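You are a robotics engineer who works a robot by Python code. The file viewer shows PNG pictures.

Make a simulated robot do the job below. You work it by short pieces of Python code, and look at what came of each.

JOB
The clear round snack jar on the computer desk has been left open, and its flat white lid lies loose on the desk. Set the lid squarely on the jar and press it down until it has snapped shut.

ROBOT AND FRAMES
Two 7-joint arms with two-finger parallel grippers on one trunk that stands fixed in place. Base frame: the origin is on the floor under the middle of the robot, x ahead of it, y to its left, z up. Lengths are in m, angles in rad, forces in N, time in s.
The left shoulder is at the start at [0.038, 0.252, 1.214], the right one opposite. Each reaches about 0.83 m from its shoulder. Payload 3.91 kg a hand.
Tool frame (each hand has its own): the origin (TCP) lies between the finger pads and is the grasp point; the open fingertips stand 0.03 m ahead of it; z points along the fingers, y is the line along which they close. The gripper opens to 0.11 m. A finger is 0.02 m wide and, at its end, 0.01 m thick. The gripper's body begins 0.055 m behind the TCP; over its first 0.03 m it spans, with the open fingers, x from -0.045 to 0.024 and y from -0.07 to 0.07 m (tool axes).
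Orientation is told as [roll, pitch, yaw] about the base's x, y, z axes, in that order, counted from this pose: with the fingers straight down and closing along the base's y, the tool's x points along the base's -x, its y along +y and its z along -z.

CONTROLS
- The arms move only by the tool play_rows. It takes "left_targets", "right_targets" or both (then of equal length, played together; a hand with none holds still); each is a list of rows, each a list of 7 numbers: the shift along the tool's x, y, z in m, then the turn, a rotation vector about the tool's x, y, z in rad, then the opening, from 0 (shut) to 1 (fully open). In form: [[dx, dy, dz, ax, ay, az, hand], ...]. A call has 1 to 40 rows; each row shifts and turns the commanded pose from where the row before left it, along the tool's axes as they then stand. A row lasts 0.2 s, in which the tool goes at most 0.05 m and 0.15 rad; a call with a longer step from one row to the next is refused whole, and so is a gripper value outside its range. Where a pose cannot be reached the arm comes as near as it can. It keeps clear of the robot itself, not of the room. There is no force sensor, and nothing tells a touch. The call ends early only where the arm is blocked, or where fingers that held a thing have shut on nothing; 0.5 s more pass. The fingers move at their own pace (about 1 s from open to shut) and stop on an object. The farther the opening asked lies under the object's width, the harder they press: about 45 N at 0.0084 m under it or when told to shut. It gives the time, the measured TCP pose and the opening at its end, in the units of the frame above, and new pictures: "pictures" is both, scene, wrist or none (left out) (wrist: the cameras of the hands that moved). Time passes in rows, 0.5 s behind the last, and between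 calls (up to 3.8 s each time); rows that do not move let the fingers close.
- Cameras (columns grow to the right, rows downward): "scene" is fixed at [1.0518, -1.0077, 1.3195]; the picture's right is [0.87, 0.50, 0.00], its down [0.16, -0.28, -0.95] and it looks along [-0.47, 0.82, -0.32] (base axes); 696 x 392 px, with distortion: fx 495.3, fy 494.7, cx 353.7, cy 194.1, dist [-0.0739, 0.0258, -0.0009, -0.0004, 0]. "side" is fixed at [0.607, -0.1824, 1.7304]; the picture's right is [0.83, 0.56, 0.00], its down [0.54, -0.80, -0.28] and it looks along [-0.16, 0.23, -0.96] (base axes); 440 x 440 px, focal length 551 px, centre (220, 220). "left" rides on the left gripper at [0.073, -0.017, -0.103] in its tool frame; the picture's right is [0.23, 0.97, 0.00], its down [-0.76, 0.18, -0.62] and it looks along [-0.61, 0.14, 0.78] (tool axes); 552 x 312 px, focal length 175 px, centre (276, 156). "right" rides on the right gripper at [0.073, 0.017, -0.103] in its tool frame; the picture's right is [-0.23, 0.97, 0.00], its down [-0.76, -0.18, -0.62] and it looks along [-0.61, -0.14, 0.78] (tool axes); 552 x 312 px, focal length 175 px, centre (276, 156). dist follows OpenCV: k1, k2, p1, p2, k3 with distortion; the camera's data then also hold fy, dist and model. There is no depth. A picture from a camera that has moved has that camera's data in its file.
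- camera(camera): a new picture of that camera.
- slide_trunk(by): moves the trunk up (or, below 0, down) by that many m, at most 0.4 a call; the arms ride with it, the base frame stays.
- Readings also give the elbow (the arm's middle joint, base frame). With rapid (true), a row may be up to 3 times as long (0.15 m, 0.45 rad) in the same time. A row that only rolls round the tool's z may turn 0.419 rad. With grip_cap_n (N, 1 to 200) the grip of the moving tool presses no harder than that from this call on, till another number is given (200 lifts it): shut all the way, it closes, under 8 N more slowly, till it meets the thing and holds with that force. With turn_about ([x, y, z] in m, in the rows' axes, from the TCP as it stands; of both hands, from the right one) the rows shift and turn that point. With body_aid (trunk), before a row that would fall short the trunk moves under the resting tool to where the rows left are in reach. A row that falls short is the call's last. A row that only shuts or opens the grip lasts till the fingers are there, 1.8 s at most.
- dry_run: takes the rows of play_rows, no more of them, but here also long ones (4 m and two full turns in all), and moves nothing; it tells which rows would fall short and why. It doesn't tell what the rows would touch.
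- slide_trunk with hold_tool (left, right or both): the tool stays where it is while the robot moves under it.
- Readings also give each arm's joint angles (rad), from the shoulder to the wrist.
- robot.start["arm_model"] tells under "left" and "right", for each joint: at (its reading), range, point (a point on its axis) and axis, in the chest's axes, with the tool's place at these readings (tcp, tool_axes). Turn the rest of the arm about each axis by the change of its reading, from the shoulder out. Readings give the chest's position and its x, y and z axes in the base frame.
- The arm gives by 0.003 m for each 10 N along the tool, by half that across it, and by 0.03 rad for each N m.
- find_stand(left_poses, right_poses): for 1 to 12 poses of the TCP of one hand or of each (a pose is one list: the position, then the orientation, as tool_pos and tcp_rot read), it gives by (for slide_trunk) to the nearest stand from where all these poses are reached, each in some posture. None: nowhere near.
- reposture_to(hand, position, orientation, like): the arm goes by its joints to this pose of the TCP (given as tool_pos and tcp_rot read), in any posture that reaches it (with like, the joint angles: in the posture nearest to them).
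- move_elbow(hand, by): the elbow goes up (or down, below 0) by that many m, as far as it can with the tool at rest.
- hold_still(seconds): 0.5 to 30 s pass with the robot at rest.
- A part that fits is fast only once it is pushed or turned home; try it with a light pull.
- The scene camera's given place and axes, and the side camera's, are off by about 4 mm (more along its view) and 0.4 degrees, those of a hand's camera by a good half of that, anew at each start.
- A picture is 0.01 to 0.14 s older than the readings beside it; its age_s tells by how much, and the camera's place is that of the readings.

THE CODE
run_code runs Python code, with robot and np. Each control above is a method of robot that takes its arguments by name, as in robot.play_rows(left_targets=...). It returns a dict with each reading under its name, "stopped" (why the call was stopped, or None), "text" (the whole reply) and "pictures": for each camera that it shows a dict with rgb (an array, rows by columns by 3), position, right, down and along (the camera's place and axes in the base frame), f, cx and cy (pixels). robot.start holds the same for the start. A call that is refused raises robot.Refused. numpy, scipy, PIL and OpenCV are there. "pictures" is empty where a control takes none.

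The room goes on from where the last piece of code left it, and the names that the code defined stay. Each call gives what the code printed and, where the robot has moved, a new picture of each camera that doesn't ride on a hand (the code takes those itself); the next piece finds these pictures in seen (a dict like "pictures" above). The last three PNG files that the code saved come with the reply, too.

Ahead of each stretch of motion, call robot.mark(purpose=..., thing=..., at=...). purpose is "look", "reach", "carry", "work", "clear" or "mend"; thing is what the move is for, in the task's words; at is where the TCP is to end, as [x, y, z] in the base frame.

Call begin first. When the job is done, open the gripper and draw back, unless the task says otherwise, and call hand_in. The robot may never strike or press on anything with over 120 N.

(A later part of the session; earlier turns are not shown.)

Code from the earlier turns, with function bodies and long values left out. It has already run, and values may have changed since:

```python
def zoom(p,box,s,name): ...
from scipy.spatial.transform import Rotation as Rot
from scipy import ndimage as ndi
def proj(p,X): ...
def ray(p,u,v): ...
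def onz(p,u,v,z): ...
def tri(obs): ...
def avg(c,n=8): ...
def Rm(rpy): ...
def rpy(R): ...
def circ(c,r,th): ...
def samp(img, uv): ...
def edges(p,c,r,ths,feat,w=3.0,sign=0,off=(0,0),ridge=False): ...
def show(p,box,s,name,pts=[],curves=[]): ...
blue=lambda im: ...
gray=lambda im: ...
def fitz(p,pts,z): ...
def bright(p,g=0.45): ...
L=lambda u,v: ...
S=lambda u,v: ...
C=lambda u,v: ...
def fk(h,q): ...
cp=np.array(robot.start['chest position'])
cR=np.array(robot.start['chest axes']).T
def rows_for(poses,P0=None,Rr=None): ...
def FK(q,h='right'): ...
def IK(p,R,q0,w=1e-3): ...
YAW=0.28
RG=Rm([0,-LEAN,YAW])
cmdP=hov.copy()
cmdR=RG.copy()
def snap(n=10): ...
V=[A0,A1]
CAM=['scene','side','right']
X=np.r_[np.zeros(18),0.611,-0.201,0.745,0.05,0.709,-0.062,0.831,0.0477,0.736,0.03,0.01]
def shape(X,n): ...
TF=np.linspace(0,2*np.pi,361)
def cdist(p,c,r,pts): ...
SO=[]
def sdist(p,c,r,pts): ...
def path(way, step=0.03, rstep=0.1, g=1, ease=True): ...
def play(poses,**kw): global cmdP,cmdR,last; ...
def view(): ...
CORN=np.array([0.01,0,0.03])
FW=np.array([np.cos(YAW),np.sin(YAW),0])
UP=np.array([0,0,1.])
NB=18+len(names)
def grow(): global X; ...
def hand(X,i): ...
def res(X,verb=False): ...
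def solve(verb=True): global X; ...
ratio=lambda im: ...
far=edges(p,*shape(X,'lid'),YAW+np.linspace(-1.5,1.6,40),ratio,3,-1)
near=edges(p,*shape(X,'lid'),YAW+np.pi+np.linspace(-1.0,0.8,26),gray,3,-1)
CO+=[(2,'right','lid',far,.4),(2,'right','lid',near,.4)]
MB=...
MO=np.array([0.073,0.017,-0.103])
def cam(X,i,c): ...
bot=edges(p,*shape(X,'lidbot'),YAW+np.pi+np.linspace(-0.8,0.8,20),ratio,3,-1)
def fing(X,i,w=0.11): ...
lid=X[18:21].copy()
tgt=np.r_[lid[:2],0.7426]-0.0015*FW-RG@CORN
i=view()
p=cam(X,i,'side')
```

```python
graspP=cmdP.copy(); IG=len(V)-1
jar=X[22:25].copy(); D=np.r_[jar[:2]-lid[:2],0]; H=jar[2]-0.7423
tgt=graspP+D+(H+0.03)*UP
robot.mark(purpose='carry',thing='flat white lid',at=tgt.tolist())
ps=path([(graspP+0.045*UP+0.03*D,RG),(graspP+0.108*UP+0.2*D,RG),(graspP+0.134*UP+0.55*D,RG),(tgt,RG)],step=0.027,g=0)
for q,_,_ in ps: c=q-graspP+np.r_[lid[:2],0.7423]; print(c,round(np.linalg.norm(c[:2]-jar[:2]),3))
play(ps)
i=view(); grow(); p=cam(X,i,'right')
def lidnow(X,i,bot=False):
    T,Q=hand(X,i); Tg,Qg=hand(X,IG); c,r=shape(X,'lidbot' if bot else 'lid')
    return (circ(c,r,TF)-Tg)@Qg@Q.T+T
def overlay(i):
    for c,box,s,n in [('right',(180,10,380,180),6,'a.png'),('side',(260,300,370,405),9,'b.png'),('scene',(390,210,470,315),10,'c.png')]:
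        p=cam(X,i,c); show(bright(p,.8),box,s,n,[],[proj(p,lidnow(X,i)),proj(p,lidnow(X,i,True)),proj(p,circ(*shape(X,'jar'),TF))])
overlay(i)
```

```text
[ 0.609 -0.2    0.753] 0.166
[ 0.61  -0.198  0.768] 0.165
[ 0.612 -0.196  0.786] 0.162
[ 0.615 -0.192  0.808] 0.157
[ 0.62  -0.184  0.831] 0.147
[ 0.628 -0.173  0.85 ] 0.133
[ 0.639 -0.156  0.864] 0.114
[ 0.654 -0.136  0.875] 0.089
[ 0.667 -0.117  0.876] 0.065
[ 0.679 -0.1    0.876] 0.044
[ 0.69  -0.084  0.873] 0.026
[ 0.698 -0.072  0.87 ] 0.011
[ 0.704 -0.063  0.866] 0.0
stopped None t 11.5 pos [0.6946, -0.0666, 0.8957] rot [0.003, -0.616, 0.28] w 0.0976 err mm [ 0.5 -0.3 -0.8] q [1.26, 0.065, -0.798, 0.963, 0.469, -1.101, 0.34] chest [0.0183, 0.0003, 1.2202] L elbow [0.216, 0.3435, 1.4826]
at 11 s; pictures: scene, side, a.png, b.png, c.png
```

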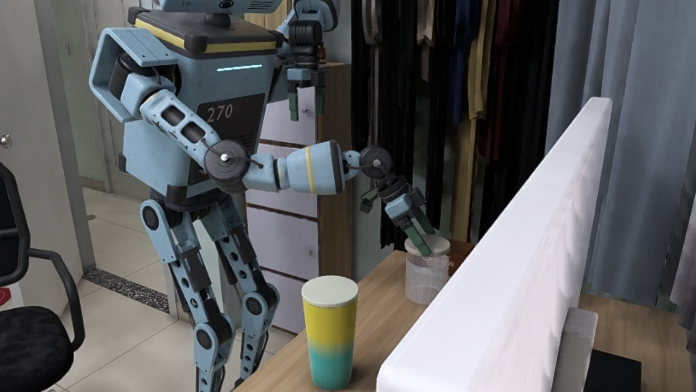

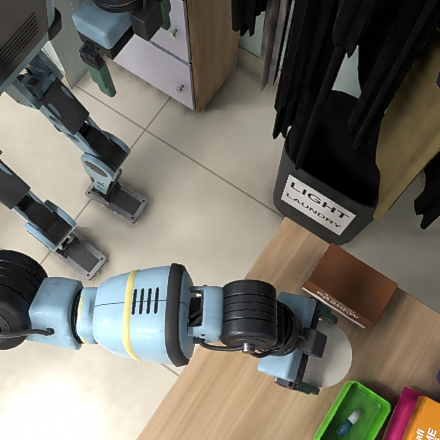

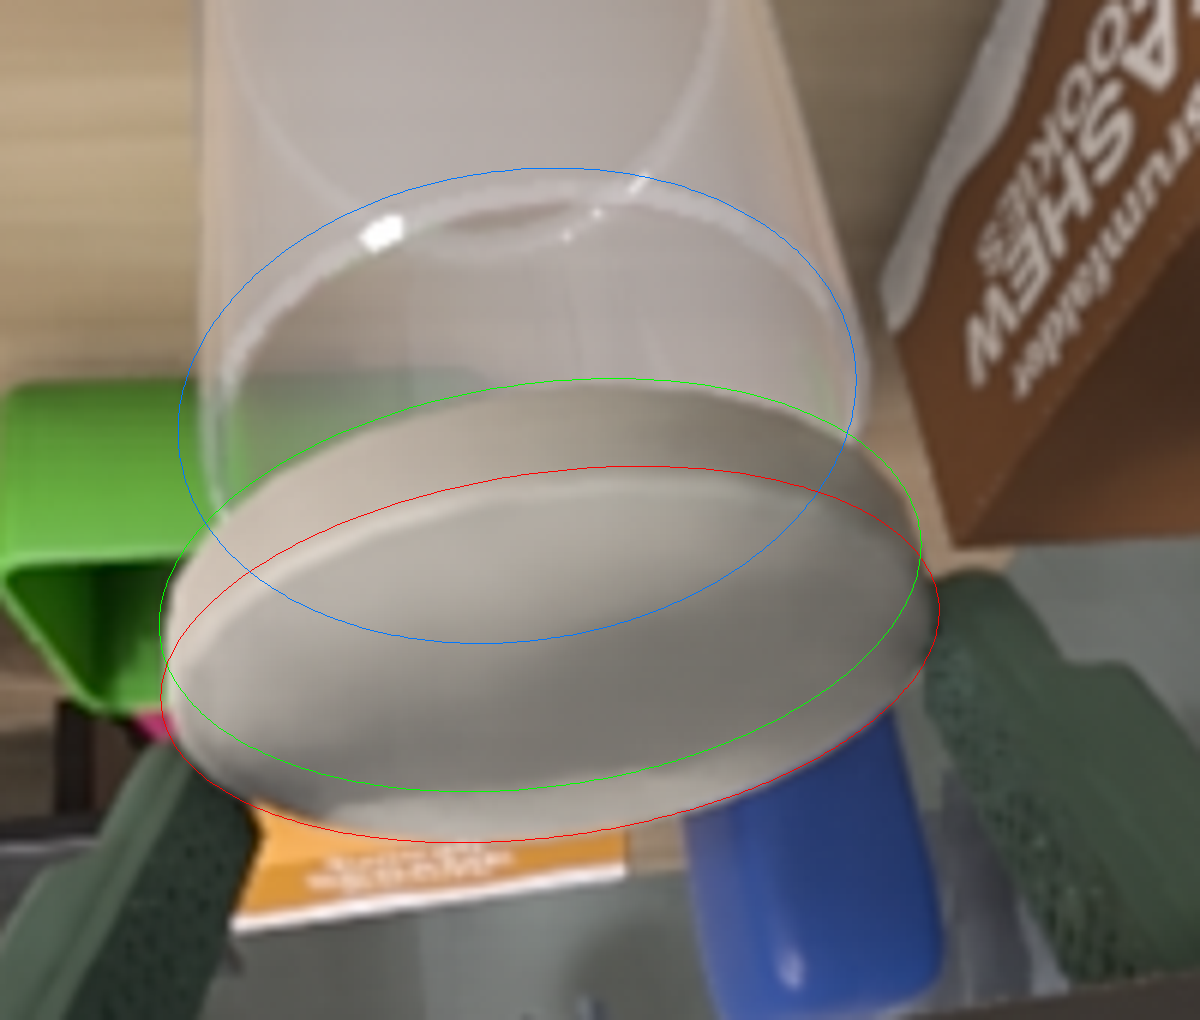

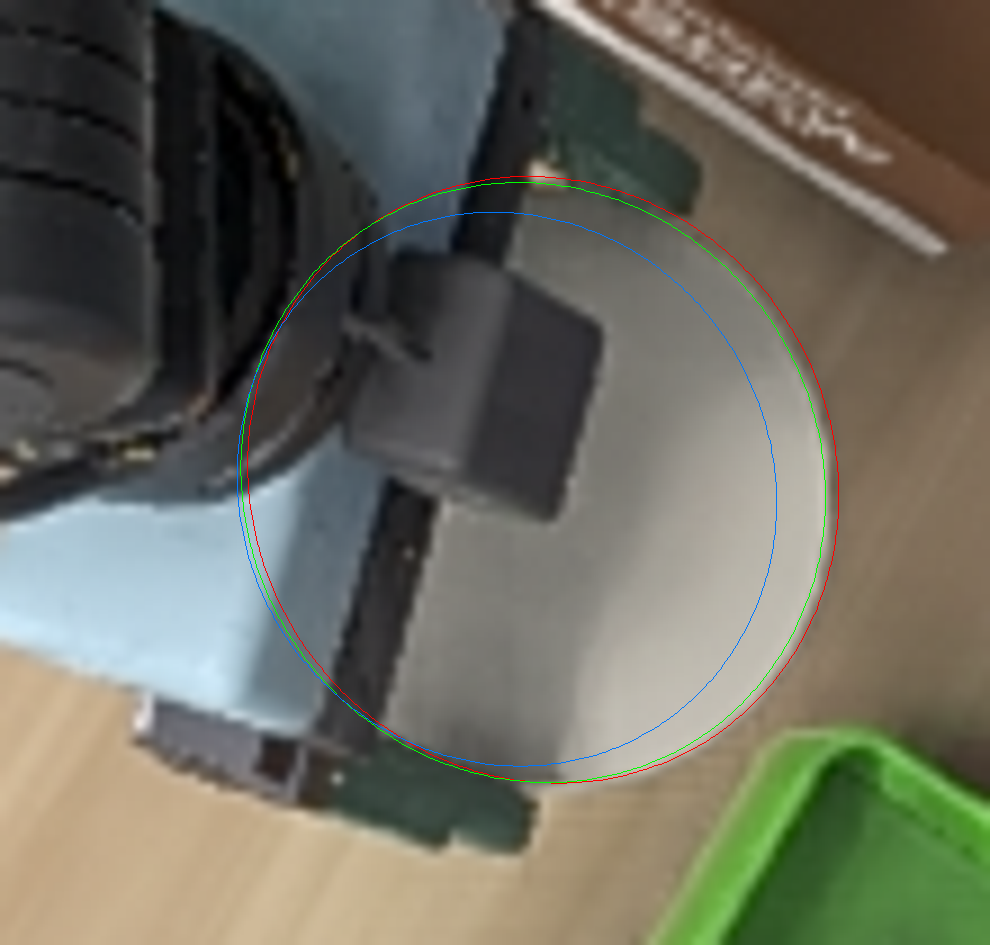

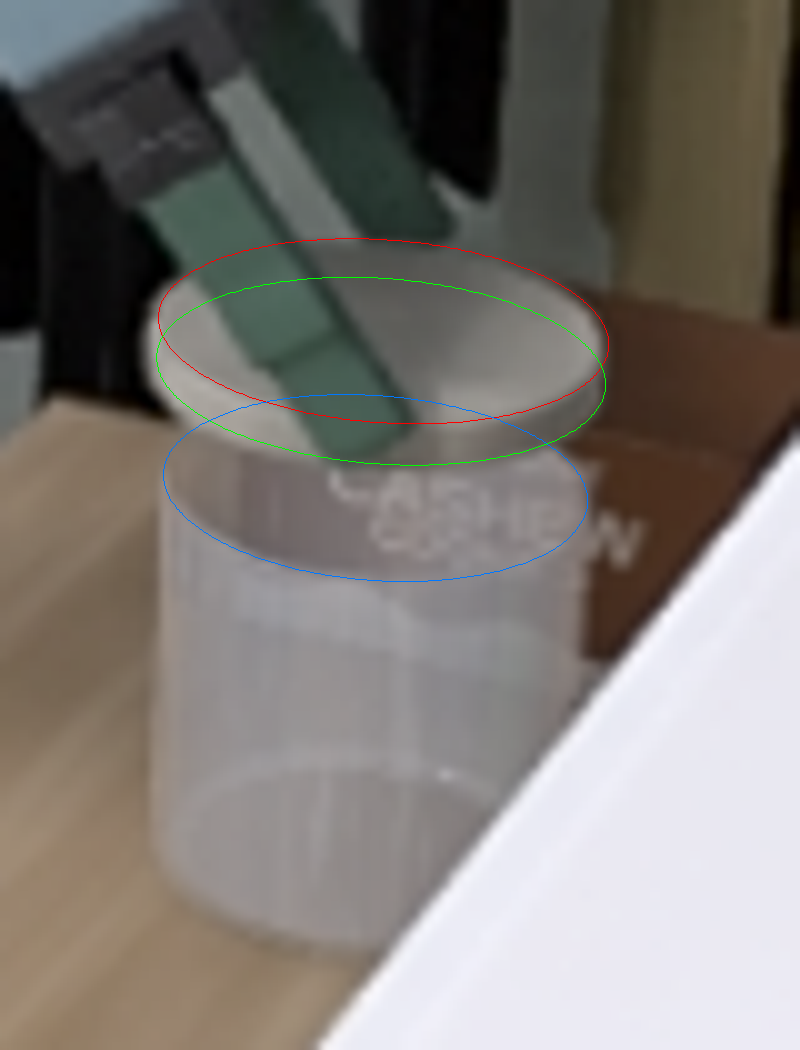

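```python
IH=len(V)-1
HO=[] # held-lid obs (view,cam,bot,pts,sigma)
def cdistC(Cc,pts):
    j=np.argmin(((pts[:,None]-(Cc[None,1:]+Cc[None,:-1])/2)**2).sum(2),1)
    t=Cc[j+1]-Cc[j]; t/=np.linalg.norm(t,axis=1)[:,None]; d=pts-Cc[j]; return d[:,0]*t[:,1]-d[:,1]*t[:,0]
res0=res
def res(X,verb=False):
    a=res0(X,verb); n=6*len(V); a[18:18+n]=X[NB:]/np.tile([.001]*3+[.003]*3,len(V)); o=[a]
    for i,c,b,pts,s in HO:
        e=cdistC(proj(cam(X,i,c),lidnow(X,i,b)),pts); o.append(np.arcsinh(e/s)*np.sqrt(min(1,6/len(pts))))
        if verb: print(i,c,'held',b,len(pts),e.mean().round(2),e.std().round(2))
    return np.concatenate(o)
cn=lambda i,b=False: lidnow(X,i,b)[:-1].mean(0)
lr=X[21]
p=cam(X,IG,'right')
g1=edges(p,*shape(X,'lid'),YAW+np.linspace(-1.0,1.1,30),ratio,3,-1); g2=edges(p,*shape(X,'lidbot'),YAW+np.pi+np.linspace(-0.6,1.0,26),ratio,3,-1)
CO+=[(IG,'right','lid',g1,.4),(IG,'right','lidbot',g2,.7)]
p=cam(X,IH,'right')
h1=edges(p,cn(IH),lr,YAW+np.linspace(-1.0,1.0,30),ratio,3,0); h2=edges(p,cn(IH,True),lr,YAW+np.pi+np.linspace(-0.7,0.6,26),ratio,3,1)
j1=edges(p,*shape(X,'jarmid'),YAW+np.pi+np.r_[np.linspace(-1.4,-0.45,16),np.linspace(0.45,1.5,16)],blue,3,1,off=(2.5,2),ridge=True)
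def siledges(p,side,zs,feat,w=3,off=0):
    c,r=shape(X,'jar'); v=np.array(c[:2])-p['position'][:2]; a=np.arctan2(v[1],v[0])+side*(np.pi-np.arccos(r/np.linalg.norm(v)))
    img=feat(p['img']); out=[]
    for z in zs:
        A=proj(p,np.array([[c[0]+r*np.cos(a),c[1]+r*np.sin(a),zz] for zz in(z,z+.001)])); tg=A[1]-A[0];tg/=np.linalg.norm(tg); n=np.array([tg[1],-tg[0]])
        if n@(A[0]-proj(p,[c[0],c[1],z])[0])<0:n=-n
        s=np.arange(-w,w,.05); b=A[0]+[off,0]; vv=samp(img,b+s[:,None]*n); g=-ndi.gaussian_filter1d(vv,8,order=1,mode='nearest'); out.append(b+s[np.argmax(g)]*n)
    return np.array(out)
s1=siledges(p,1,np.linspace(.76,.83,10),ratio,off=2);s2=siledges(p,-1,np.linspace(.76,.828,10),ratio,off=2)
show(bright(p,1.3),(180,0,380,170),6,'a.png',[h1,h2,j1,s1,s2])
p=cam(X,IH,'side'); h3=edges(p,cn(IH),lr,YAW+np.linspace(-1.15,1.0,36),blue,2.5,-1,off=(-.7,.7)); show(bright(p,.8),(260,300,370,405),9,'b.png',[h3])
p=cam(X,IH,'scene'); a0=np.arctan2(jar[1]+1.0077,jar[0]-1.0518)
h4=edges(p,cn(IH),lr,a0+np.r_[np.linspace(0.9,1.5,8),np.linspace(-1.5,-0.9,8),np.linspace(-2.8,-1.9,10)],blue,2,-1,off=(-1,.3))
s3=siledges(cam(X,0,'scene'),1,np.linspace(.76,.83,10),blue,2);s4=siledges(cam(X,0,'scene'),-1,np.linspace(.80,.812,5),blue,2)
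show(bright(p,.8),(390,210,470,315),10,'c.png',[h4,s3,s4])
HO+=[(IH,'right',False,h1,.4),(IH,'right',True,h2,.4),(IH,'side',False,h3,.25),(IH,'scene',False,h4,.3)]
CO.append((IH,'right','jarmid',j1,.5)); SO+=[(IH,'right',s1,.5),(IH,'right',s2,.5),(0,'scene',s3,.4),(0,'scene',s4,.4)]
solve()
def state(i):
    Lb=lidnow(X,i,True)[:-1]; c=Lb.mean(0); n=np.linalg.svd(Lb-c)[2][2]; n*=np.sign(n[2])
    print('jar - lid bottom (mm)',1000*(X[22:25]-c),'normal',n); return X[22:25]-c
off=state(IH)
```

```text
0 side lid 72 -0.02 0.17
0 scene lid 36 0.03 0.2
0 right lid 72 -0.21 0.14
0 side jarmid 71 -0.06 0.19
0 scene jar 16 0.15 0.15
1 right lid 72 -0.03 0.27
2 right lid 34 -0.05 0.18
2 right lid 24 0.1 0.37
2 right lidbot 20 -0.03 0.33
4 right lid 30 0.29 0.56
4 right lidbot 26 0.44 0.26
5 right jarmid 31 0.32 0.83
5 right sil 10 0.14 0.31
5 right sil 10 -0.14 0.44
0 scene sil 10 0.07 0.27
0 scene sil 5 0.22 0.03
0 right 1 -1 [-0.175 -0.214]
0 right -1 -1 [0.653 0.253]
0 right 1 1 [-0.228  0.106]
0 right -1 1 [-0.113  0.133]
1 scene 1 1 [-0.014 -0.127]
1 scene -1 1 [-0.497  0.486]
1 scene -1 -1 [ 0.407 -0.565]
1 side -1 1 [-0.32   0.515]
1 side -1 -1 [ 0.197 -0.401]
2 scene 1 1 [0.105 0.161]
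2 scene -1 1 [-0.452  0.772]
2 side -1 1 [ 0.011 -0.057]
2 side -1 -1 [-0.103 -0.524]
5 right held False 30 -0.13 0.68
5 right held True 25 -0.69 1.09
5 side held False 36 -0.04 0.16
5 scene held False 25 0.03 0.2
[[ 2.7 -3.   5.2 -0.2  1.2 -3.3]
 [-0.9  0.5 13.3 -0.6 -1.  -1.1]
 [ 1.5 -2.1  4.5  0.8  0.8 -3.2]]
[[ 0.5  0.1 -0.   0.4 -1.4  0. ]
 [ 0.6  0.3 -0.3  1.   0.1 -1.6]
 [ 0.3  0.5  0.6  1.6  1.1  0.2]
 [-0.   0.   0.   0.   0.   0. ]
 [-0.4  0.1  0.1 -1.4 -0.1  0. ]
 [-0.9 -1.3 -0.2 -1.5  0.7 -0.1]]
{'lx': (0.6095, 0.7), 'ly': (-0.1995, 0.6), 'lz': (0.7519, 0.8), 'lr': (0.0488, 0.2), 'jx': (0.7052, 0.8), 'jy': (-0.0623, 0.7), 'jz': (0.8357, 0.9), 'jr': (0.0465, 0.2), 'dz': (0.7424, 0.9), 'tz': (0.0298, 0.5), 'tw': (0.0096, 0.2)}
jar - lid bottom (mm) [  0.999   2.243 -28.52 ] normal [0.002 0.001 1.   ]
at 11 s; pictures: a.png, b.png, c.png
```

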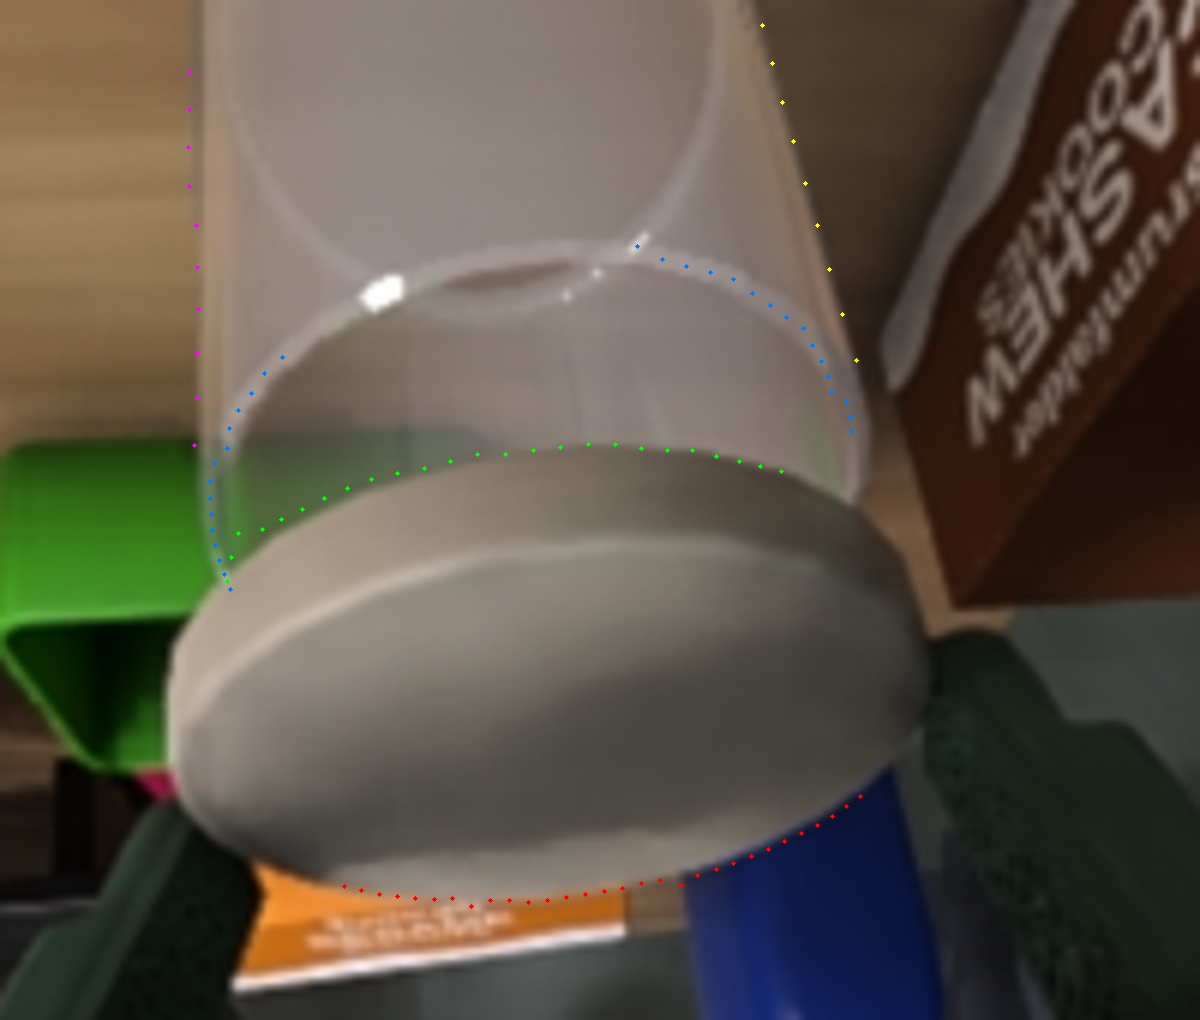

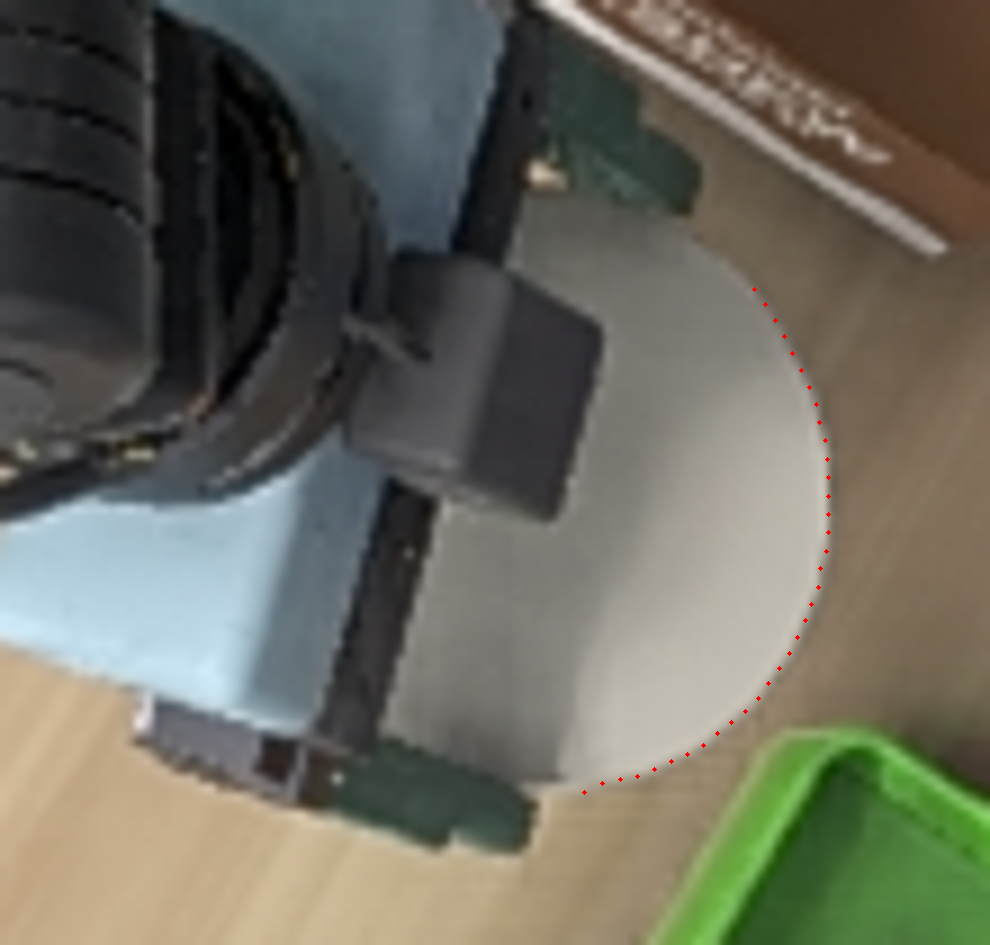

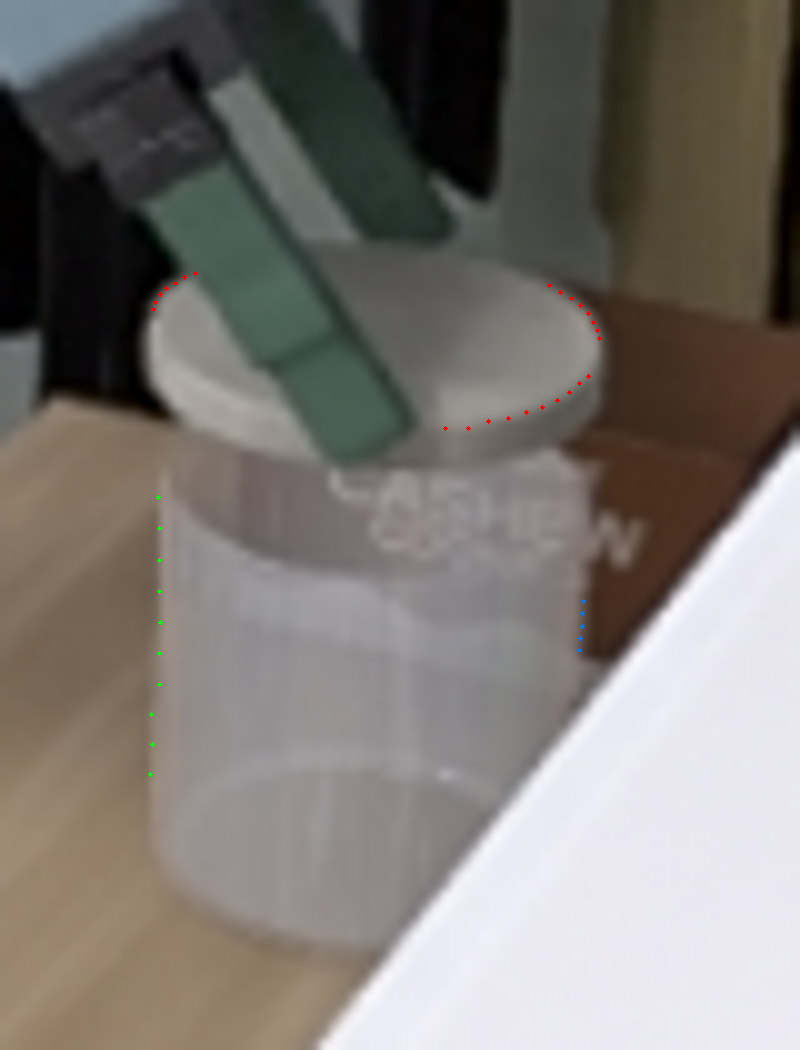

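```python
tgt=cmdP+off+0.003*UP
robot.mark(purpose='carry',thing='flat white lid',at=tgt.tolist())
play(path([(tgt,RG)],step=0.009,g=0))
i=view(); grow(); X[NB+6*i:NB+6*i+6]=X[NB+6*IH:NB+6*IH+6]
def heldobs(i):
    p=cam(X,i,'side'); h3=edges(p,cn(i),lr,YAW+np.linspace(-1.15,1.0,36),blue,2.5,-1)
    p=cam(X,i,'scene'); h4=edges(p,cn(i),lr,a0+np.r_[np.linspace(1.2,1.5,4),np.linspace(-1.5,-0.9,8),np.linspace(-2.8,-1.9,10)],blue,2,-1)
    p=cam(X,i,'right'); s1=siledges(p,1,np.linspace(.76,.82,10),ratio);s2=siledges(p,-1,np.linspace(.76,.81,10),ratio)
    HO.extend([(i,'side',False,h3,.25),(i,'scene',False,h4,.3)]); SO.extend([(i,'right',s1,.5),(i,'right',s2,.5)])
heldobs(i); solve(); off=state(i); overlay(i)
```

```text
stopped None t 12.7 pos [0.6965, -0.0637, 0.8711] rot [0.002, -0.617, 0.278] w 0.0976 err mm [1.4 0.3 0.1] q [1.248, 0.037, -0.803, 0.88, 0.456, -1.028, 0.328] chest [0.0183, 0.0003, 1.2202] L elbow [0.216, 0.3435, 1.4826]
0 side lid 72 -0.02 0.17
0 scene lid 36 0.0 0.19
0 right lid 72 -0.2 0.15
0 side jarmid 71 -0.12 0.25
0 scene jar 16 0.13 0.17
1 right lid 72 -0.03 0.27
2 right lid 34 -0.05 0.18
2 right lid 24 0.13 0.37
2 right lidbot 20 -0.04 0.33
4 right lid 30 0.28 0.57
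4 right lidbot 26 0.44 0.26
5 right jarmid 31 0.21 0.83
5 right sil 10 0.26 0.31
5 right sil 10 -0.01 0.44
0 scene sil 10 0.11 0.27
0 scene sil 5 0.29 0.03
6 right sil 10 -0.19 0.34
6 right sil 10 -0.41 0.32
0 right 1 -1 [-0.117 -0.234]
0 right -1 -1 [0.708 0.255]
0 right 1 1 [-0.261  0.13 ]
0 right -1 1 [-0.145  0.175]
1 scene 1 1 [-0.025 -0.104]
1 scene -1 1 [-0.506  0.512]
1 scene -1 -1 [ 0.436 -0.563]
1 side -1 1 [-0.37   0.549]
1 side -1 -1 [ 0.187 -0.433]
2 scene 1 1 [0.05  0.169]
2 scene -1 1 [-0.506  0.783]
2 side -1 1 [-0.015 -0.035]
2 side -1 -1 [-0.1   -0.565]
5 right held False 30 -0.14 0.67
5 right held True 25 -0.68 1.09
5 side held False 36 -0.0 0.16
5 scene held False 25 0.02 0.18
6 side held False 36 -0.05 0.13
6 scene held False 22 -0.01 0.18
[[ 2.5 -3.6  3.5 -0.5  1.6 -3.6]
 [-0.5  0.3 12.5 -0.6 -1.  -0.8]
 [ 1.5 -2.1  4.4  1.2  0.9 -3.4]]
[[ 0.6  0.2  0.1  0.5 -1.9  0.1]
 [ 0.8  0.5 -0.2  1.1 -0.1 -1.7]
 [ 0.5  0.7  0.6  1.7  1.   0.1]
 [ 0.   0.   0.  -0.   0.   0. ]
 [-0.1  0.3  0.1 -1.5 -0.3  0. ]
 [-0.5 -0.9 -0.  -0.8 -0.  -0.1]
 [-1.3 -1.  -0.5 -1.2  1.9 -0.1]]
{'lx': (0.6098, 0.7), 'ly': (-0.1993, 0.6), 'lz': (0.7518, 0.8), 'lr': (0.0489, 0.2), 'jx': (0.7057, 0.8), 'jy': (-0.0618, 0.6), 'jz': (0.8357, 0.8), 'jr': (0.0465, 0.2), 'dz': (0.7423, 0.8), 'tz': (0.0298, 0.5), 'tw': (0.0096, 0.2)}
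jar - lid bottom (mm) [ 0.007 -0.413 -3.648] normal [0.002 0.001 1.   ]
at 13 s; pictures: scene, side, a.png, b.png, c.png
```

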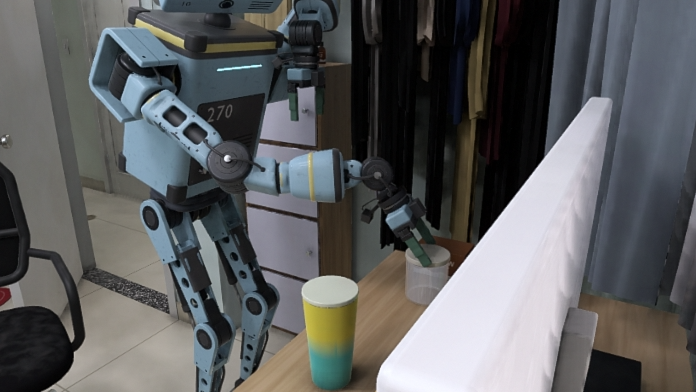

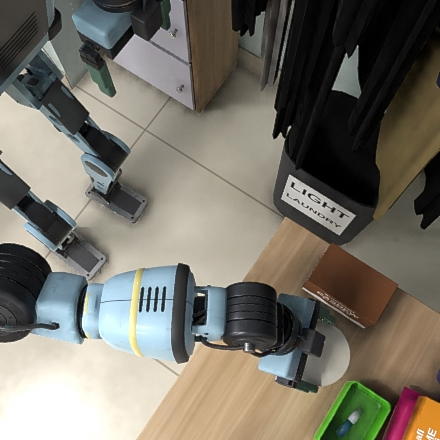

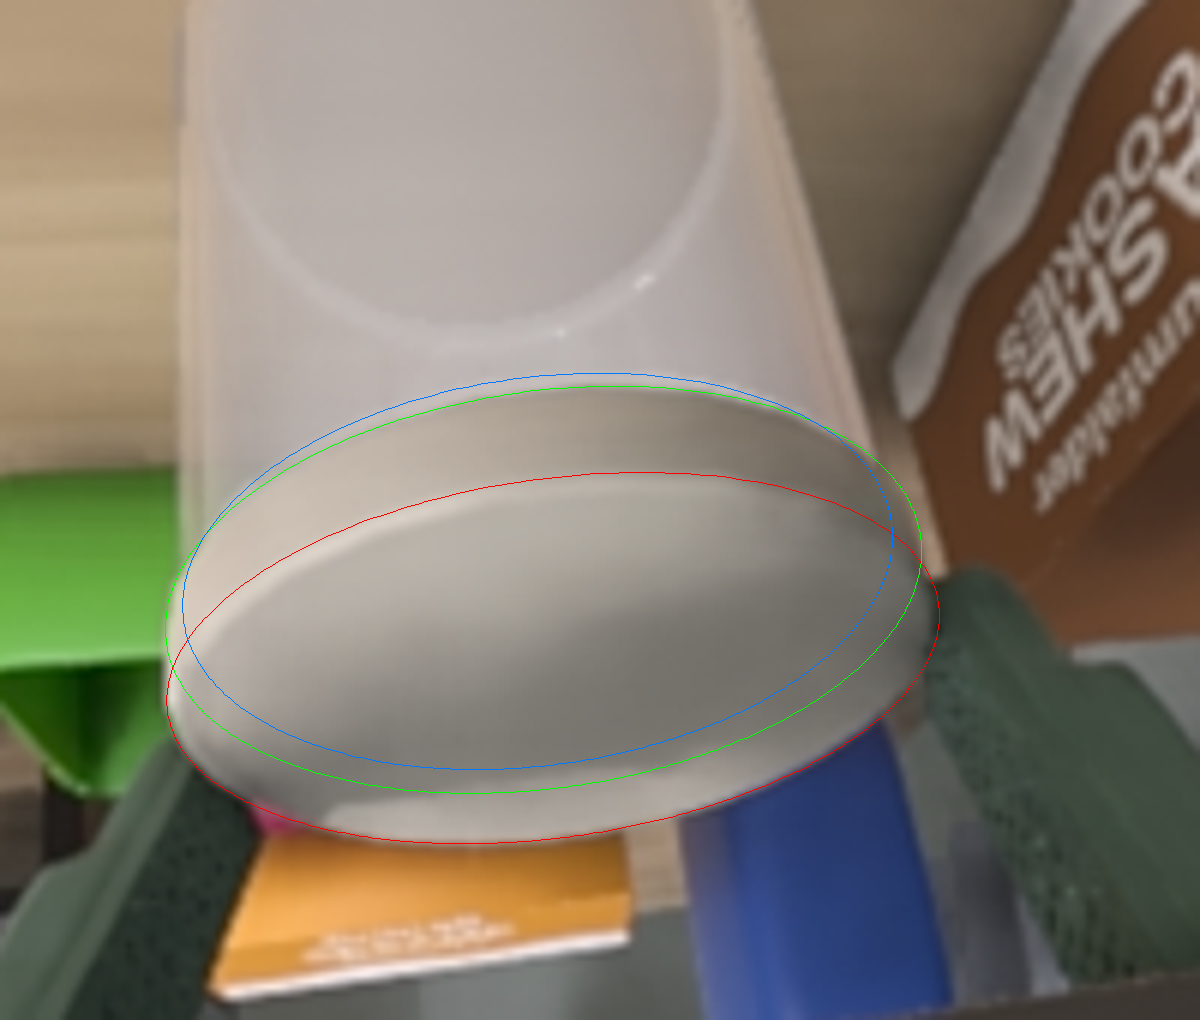

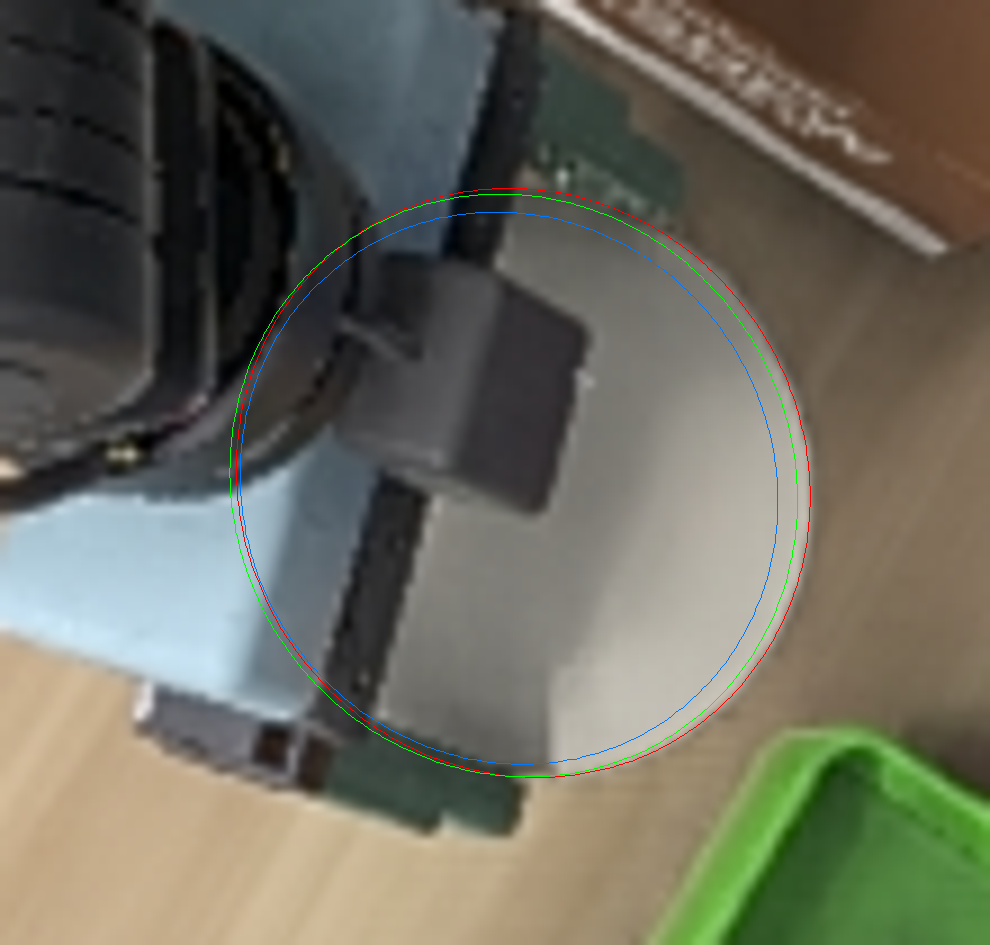

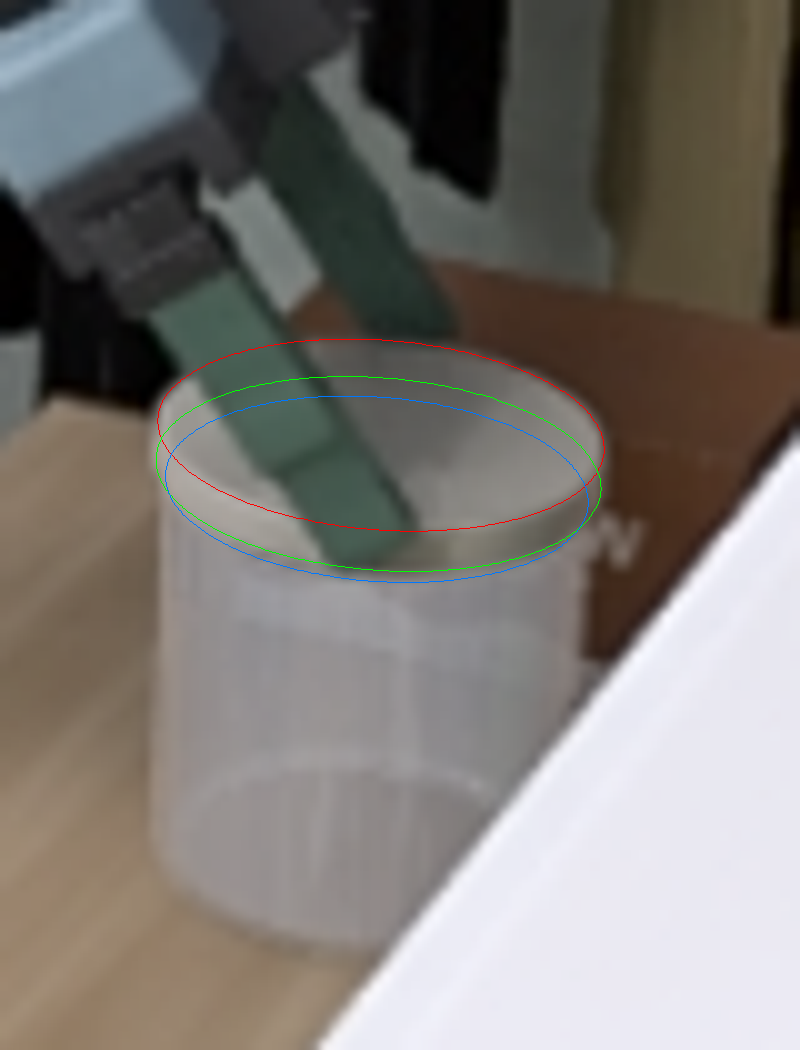

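```python
rimP=cmdP+off*[1,0.7,1]  # TCP command at which the lid's lower edge is at the rim
tgt=rimP-0.009*UP
robot.mark(purpose='work',thing='flat white lid',at=tgt.tolist())
play(path([(tgt,RG)],step=0.003,g=0,ease=False))
i=view(); grow(); X[NB+6*i:NB+6*i+6]=X[NB+6*IH:NB+6*IH+6]
state(i); overlay(i)
```

```text
stopped None t 13.9 pos [0.696, -0.0655, 0.8691] rot [0.005, -0.626, 0.279] w 0.0976 err mm [ 0.9 -1.2 10.8] q [1.241, 0.037, -0.801, 0.873, 0.452, -1.007, 0.325] chest [0.016, 0.0003, 1.219] L elbow [0.2163, 0.3414, 1.4829]
jar - lid bottom (mm) [-0.621  1.022 -2.213] normal [-0.008 -0.004  1.   ]
at 14 s; pictures: scene, side, a.png, b.png, c.png
```

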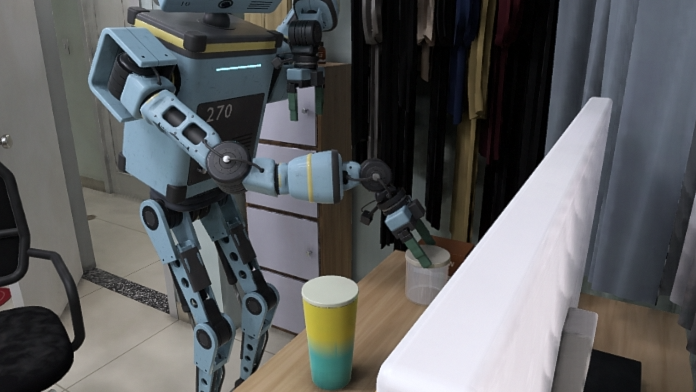

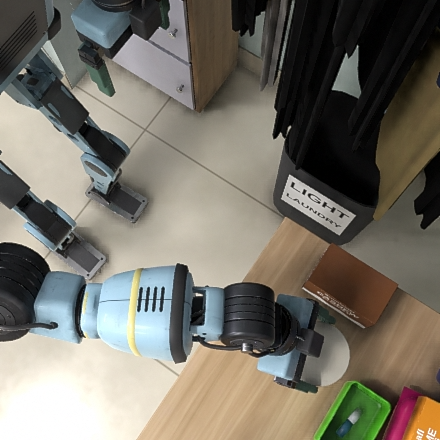

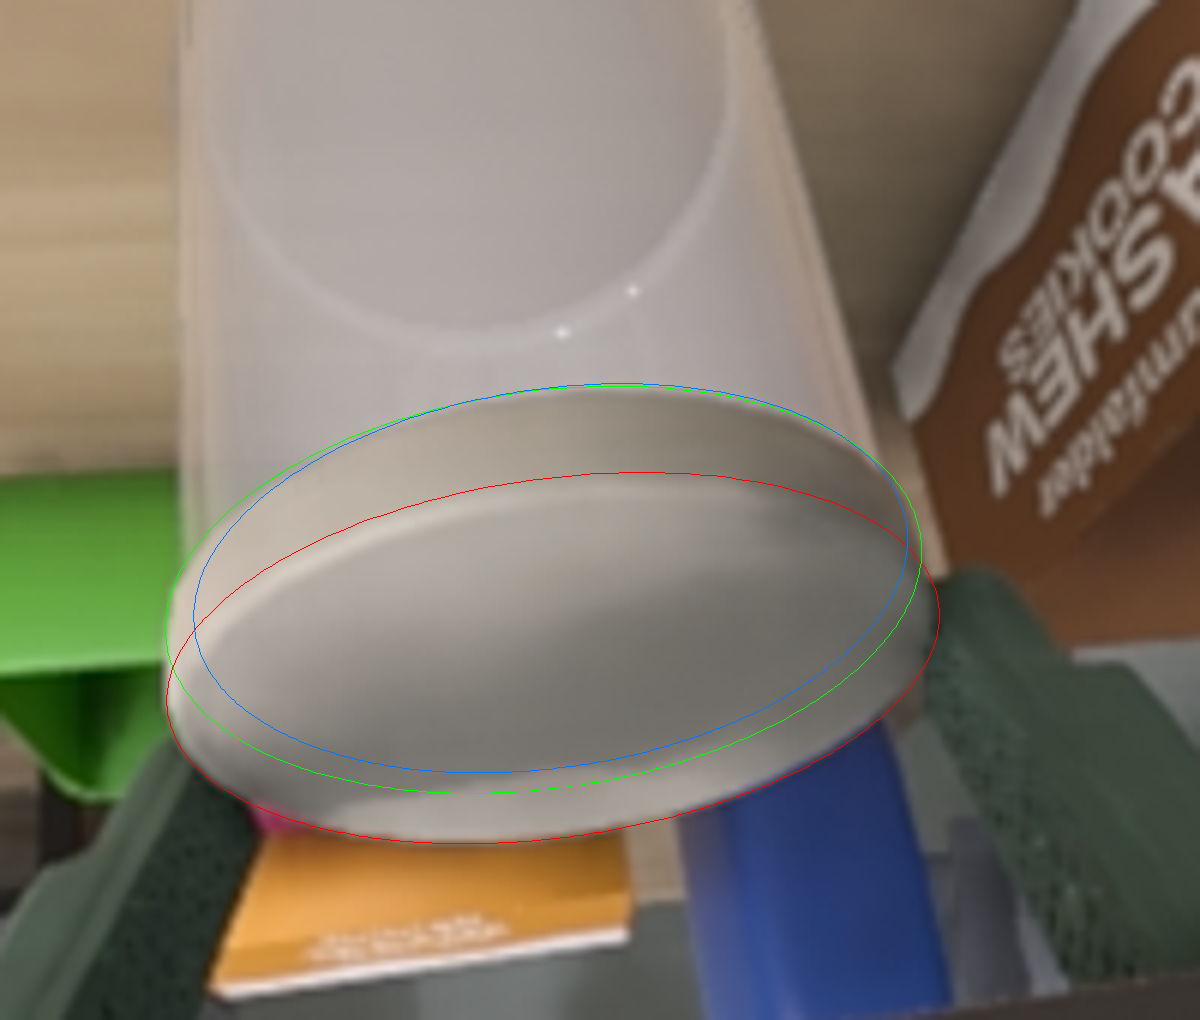

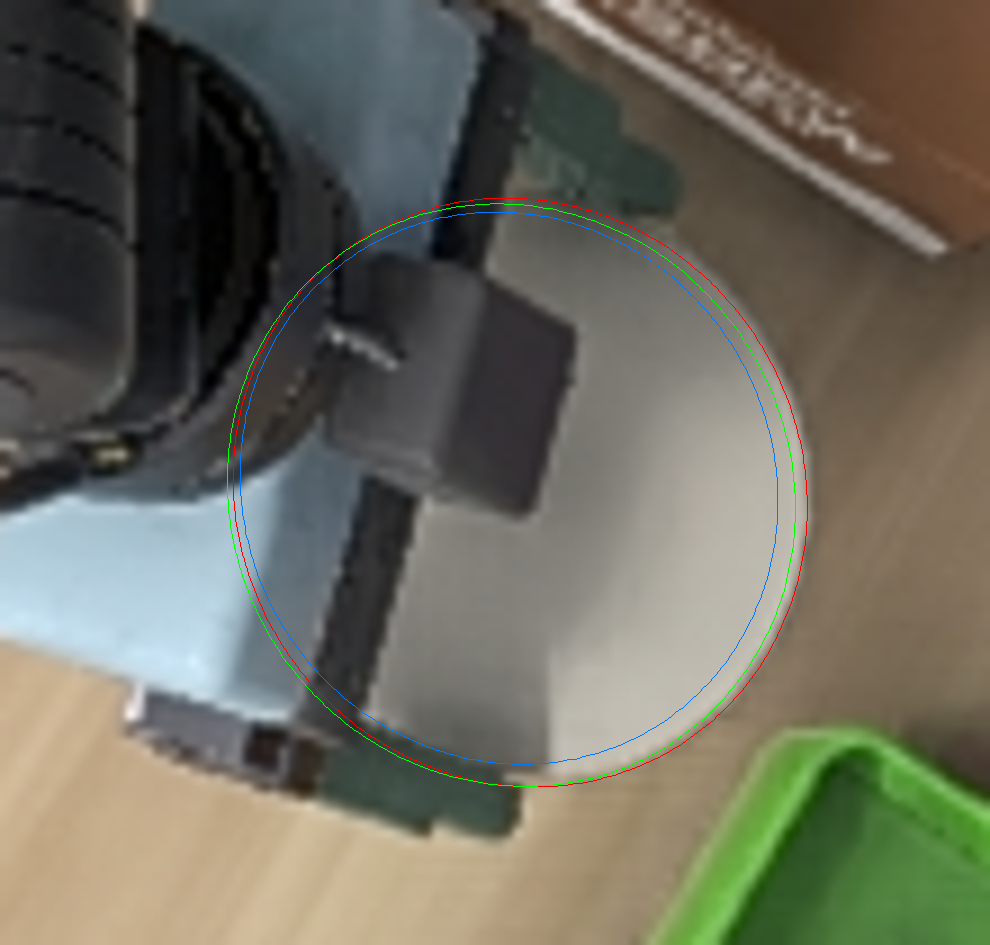

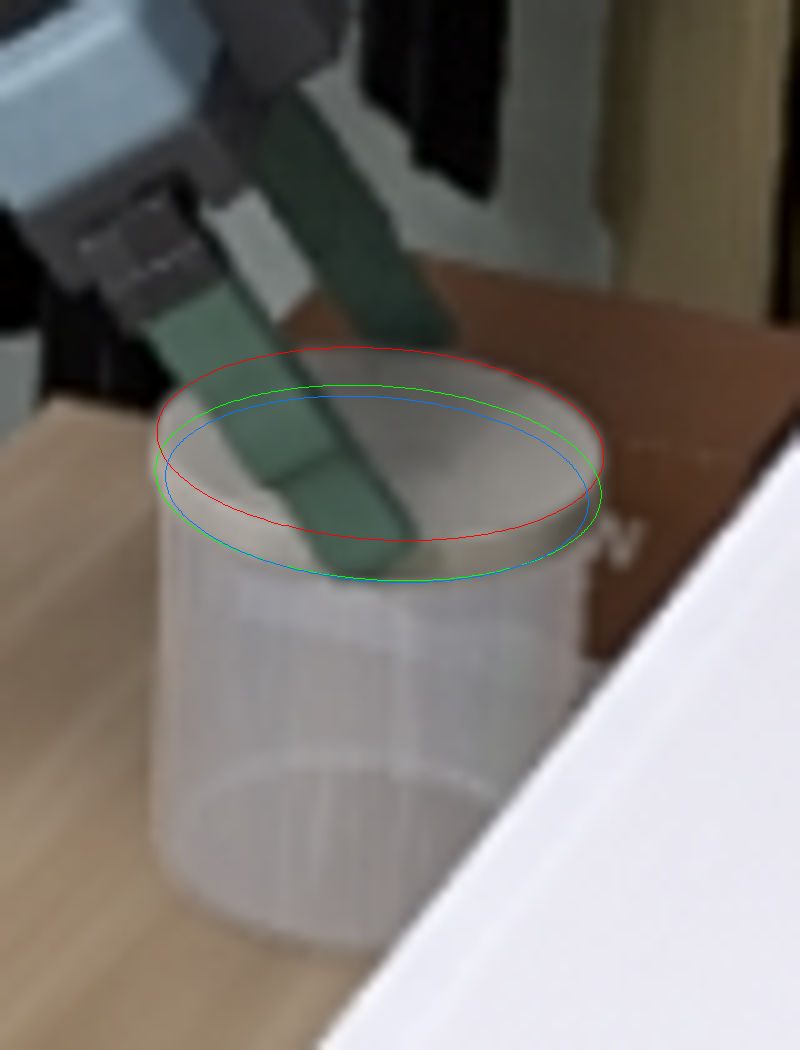

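```python
print(last['text'])
q=np.array(last['right_joint angles']); q6=np.array([1.248, 0.037, -0.803, 0.88, 0.456, -1.028, 0.328])
print('arm-only move (mm)',1000*(FK(q)[0]-FK(q6)[0]), 'cmd move', -12.6)
c2=np.array(last['chest position']);R2=np.array(last['chest axes']).T
t=fk('right',q)[0]; print('trunk give at TCP (mm)',1000*((R2@t+c2)-(cR@t+cp)))
heldobs(i); solve(False); state(i)
zoom(bright(V[6]['scene'],.8),(395,225,465,310),12,'a.png');zoom(bright(V[7]['scene'],.8),(395,225,465,310),12,'b.png')
```

```text
t: 13.9
left_tool_pos: [0.2816, 0.0955, 1.121]
left_tcp_rot: [0.001, -0.002, 0.002]
left_width: 0.1101
left_joint angles: [2.916, 0.349, -2.217, 2.337, -0.822, 0.913, -1.756]
left_elbow: [0.2163, 0.3414, 1.4829]
right_tool_pos: [0.696, -0.0655, 0.8691]
right_tcp_rot: [0.005, -0.626, 0.279]
right_width: 0.0976
right_joint angles: [1.241, 0.037, -0.801, 0.873, 0.452, -1.007, 0.325]
right_elbow: [0.322, -0.2433, 1.0336]
right joints allow a turn about the tool's z of: [3.142, -3.665]
trunk travel left (down, up): [-0.469, 0.045]
chest position: [0.016, 0.0003, 1.219]
chest axes: [[0.9549, 0.0, -0.297], [0.0, 1.0, 0.0001], [0.297, -0.0001, 0.9549]]
arm-only move (mm) [ 0.705 -0.725 -4.272] cmd move -12.6
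trunk give at TCP (mm) [-1.494  0.013  0.043]
[[ 2.5 -4.1  3.  -0.8  1.7 -4.2]
 [-0.4  0.3 12.4 -0.7 -0.8 -0.1]
 [ 1.5 -2.   4.4  1.3  0.9 -3.5]]
[[ 0.7  0.2  0.1  0.5 -2.1  0.1]
 [ 0.8  0.5 -0.1  1.2 -0.2 -1.8]
 [ 0.6  0.7  0.6  1.8  0.9 -0.1]
 [-0.  -0.  -0.  -0.  -0.   0. ]
 [ 0.   0.3  0.1 -1.8 -0.6  0. ]
 [-0.3 -0.9  0.2 -0.6 -0.4 -0.1]
 [-1.1 -1.1 -0.3 -1.   1.5 -0.1]
 [-0.7  0.1 -0.6 -0.4  1.5  0. ]]
{'lx': (0.6099, 0.7), 'ly': (-0.1993, 0.5), 'lz': (0.7519, 0.8), 'lr': (0.0489, 0.1), 'jx': (0.7059, 0.7), 'jy': (-0.0619, 0.5), 'jz': (0.8359, 0.8), 'jr': (0.0464, 0.2), 'dz': (0.7424, 0.8), 'tz': (0.0298, 0.5), 'tw': (0.0096, 0.2)}
jar - lid bottom (mm) [-0.066 -0.014 -1.482] normal [-0.006 -0.005  1.   ]
at 14 s; pictures: a.png, b.png
```

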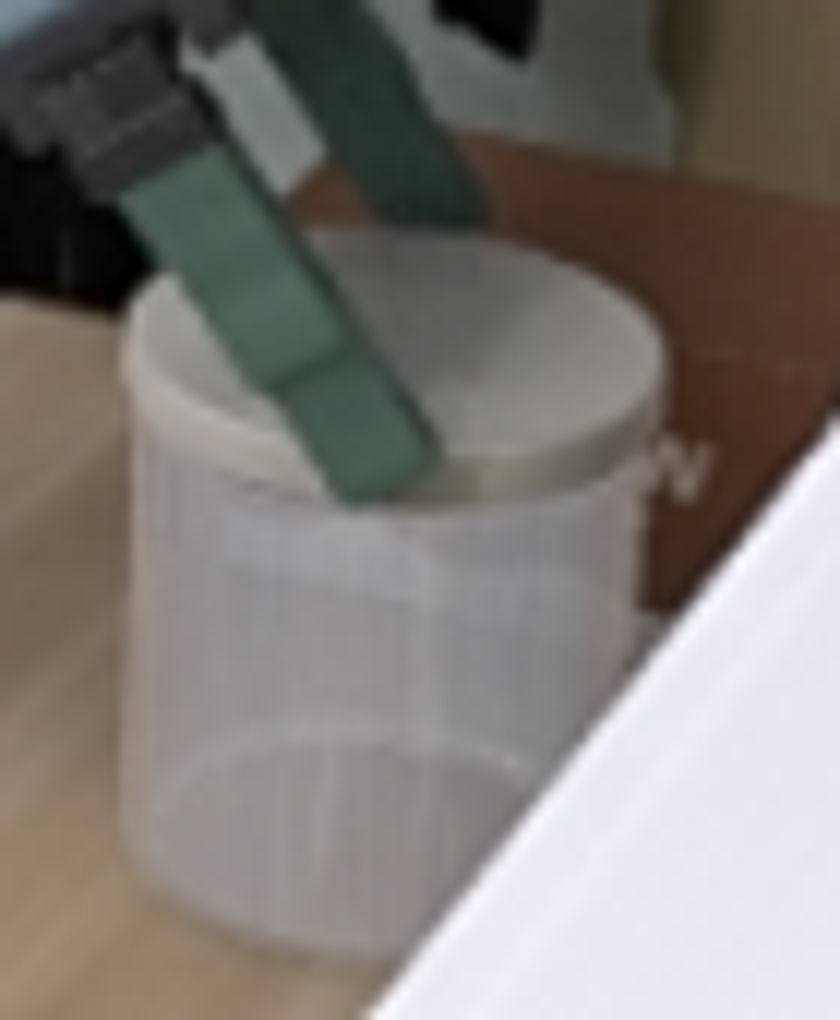

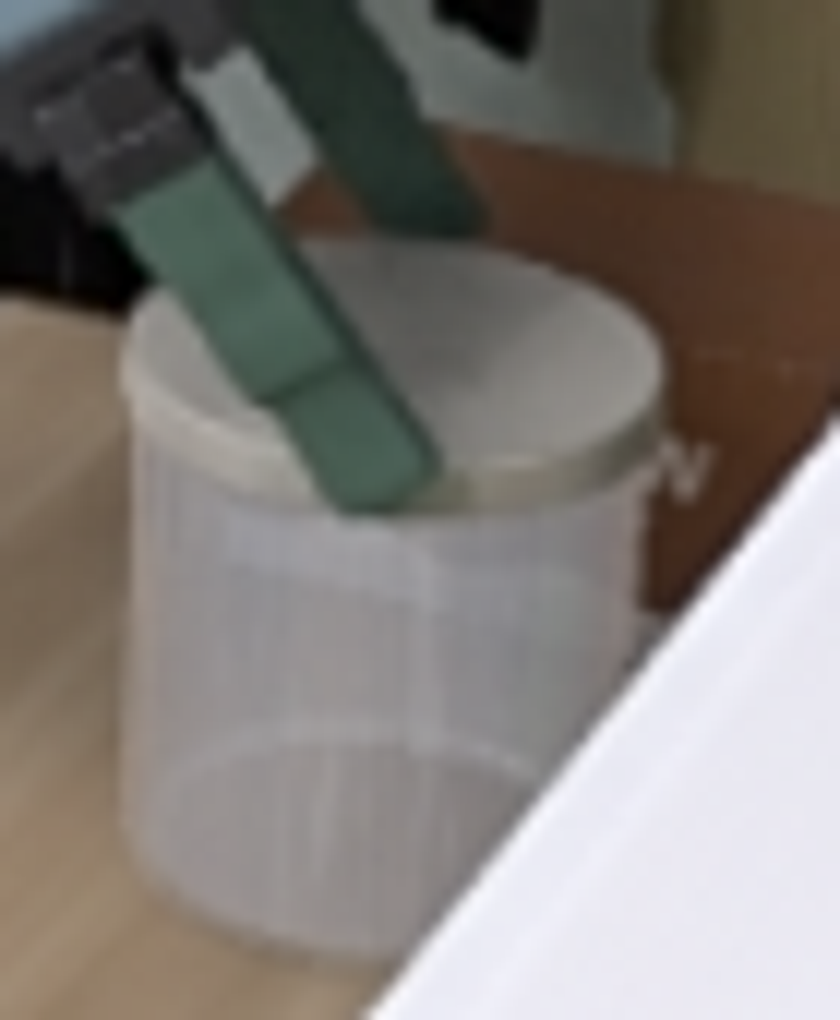

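```python
tgt=cmdP-0.006*UP
robot.mark(purpose='work',thing='flat white lid',at=tgt.tolist())
play(path([(tgt,RG)],step=0.0021,g=0,ease=False),grip_cap_n=50)
i=view(); grow(); X[NB+6*i:NB+6*i+6]=X[NB+6*7:NB+6*7+6]
state(i); overlay(i)
```

```text
stopped None t 14.7 pos [0.696, -0.0654, 0.869] rot [0.005, -0.638, 0.28] w 0.0976 err mm [ 0.9 -1.1 16.7] q [1.239, 0.037, -0.799, 0.871, 0.449, -0.997, 0.323] chest [0.0157, -0.0007, 1.22] L elbow [0.2163, 0.3414, 1.4829]
jar - lid bottom (mm) [-0.42  -0.228 -1.52 ] normal [-0.018 -0.008  1.   ]
at 15 s; pictures: scene, side, a.png, b.png, c.png
```

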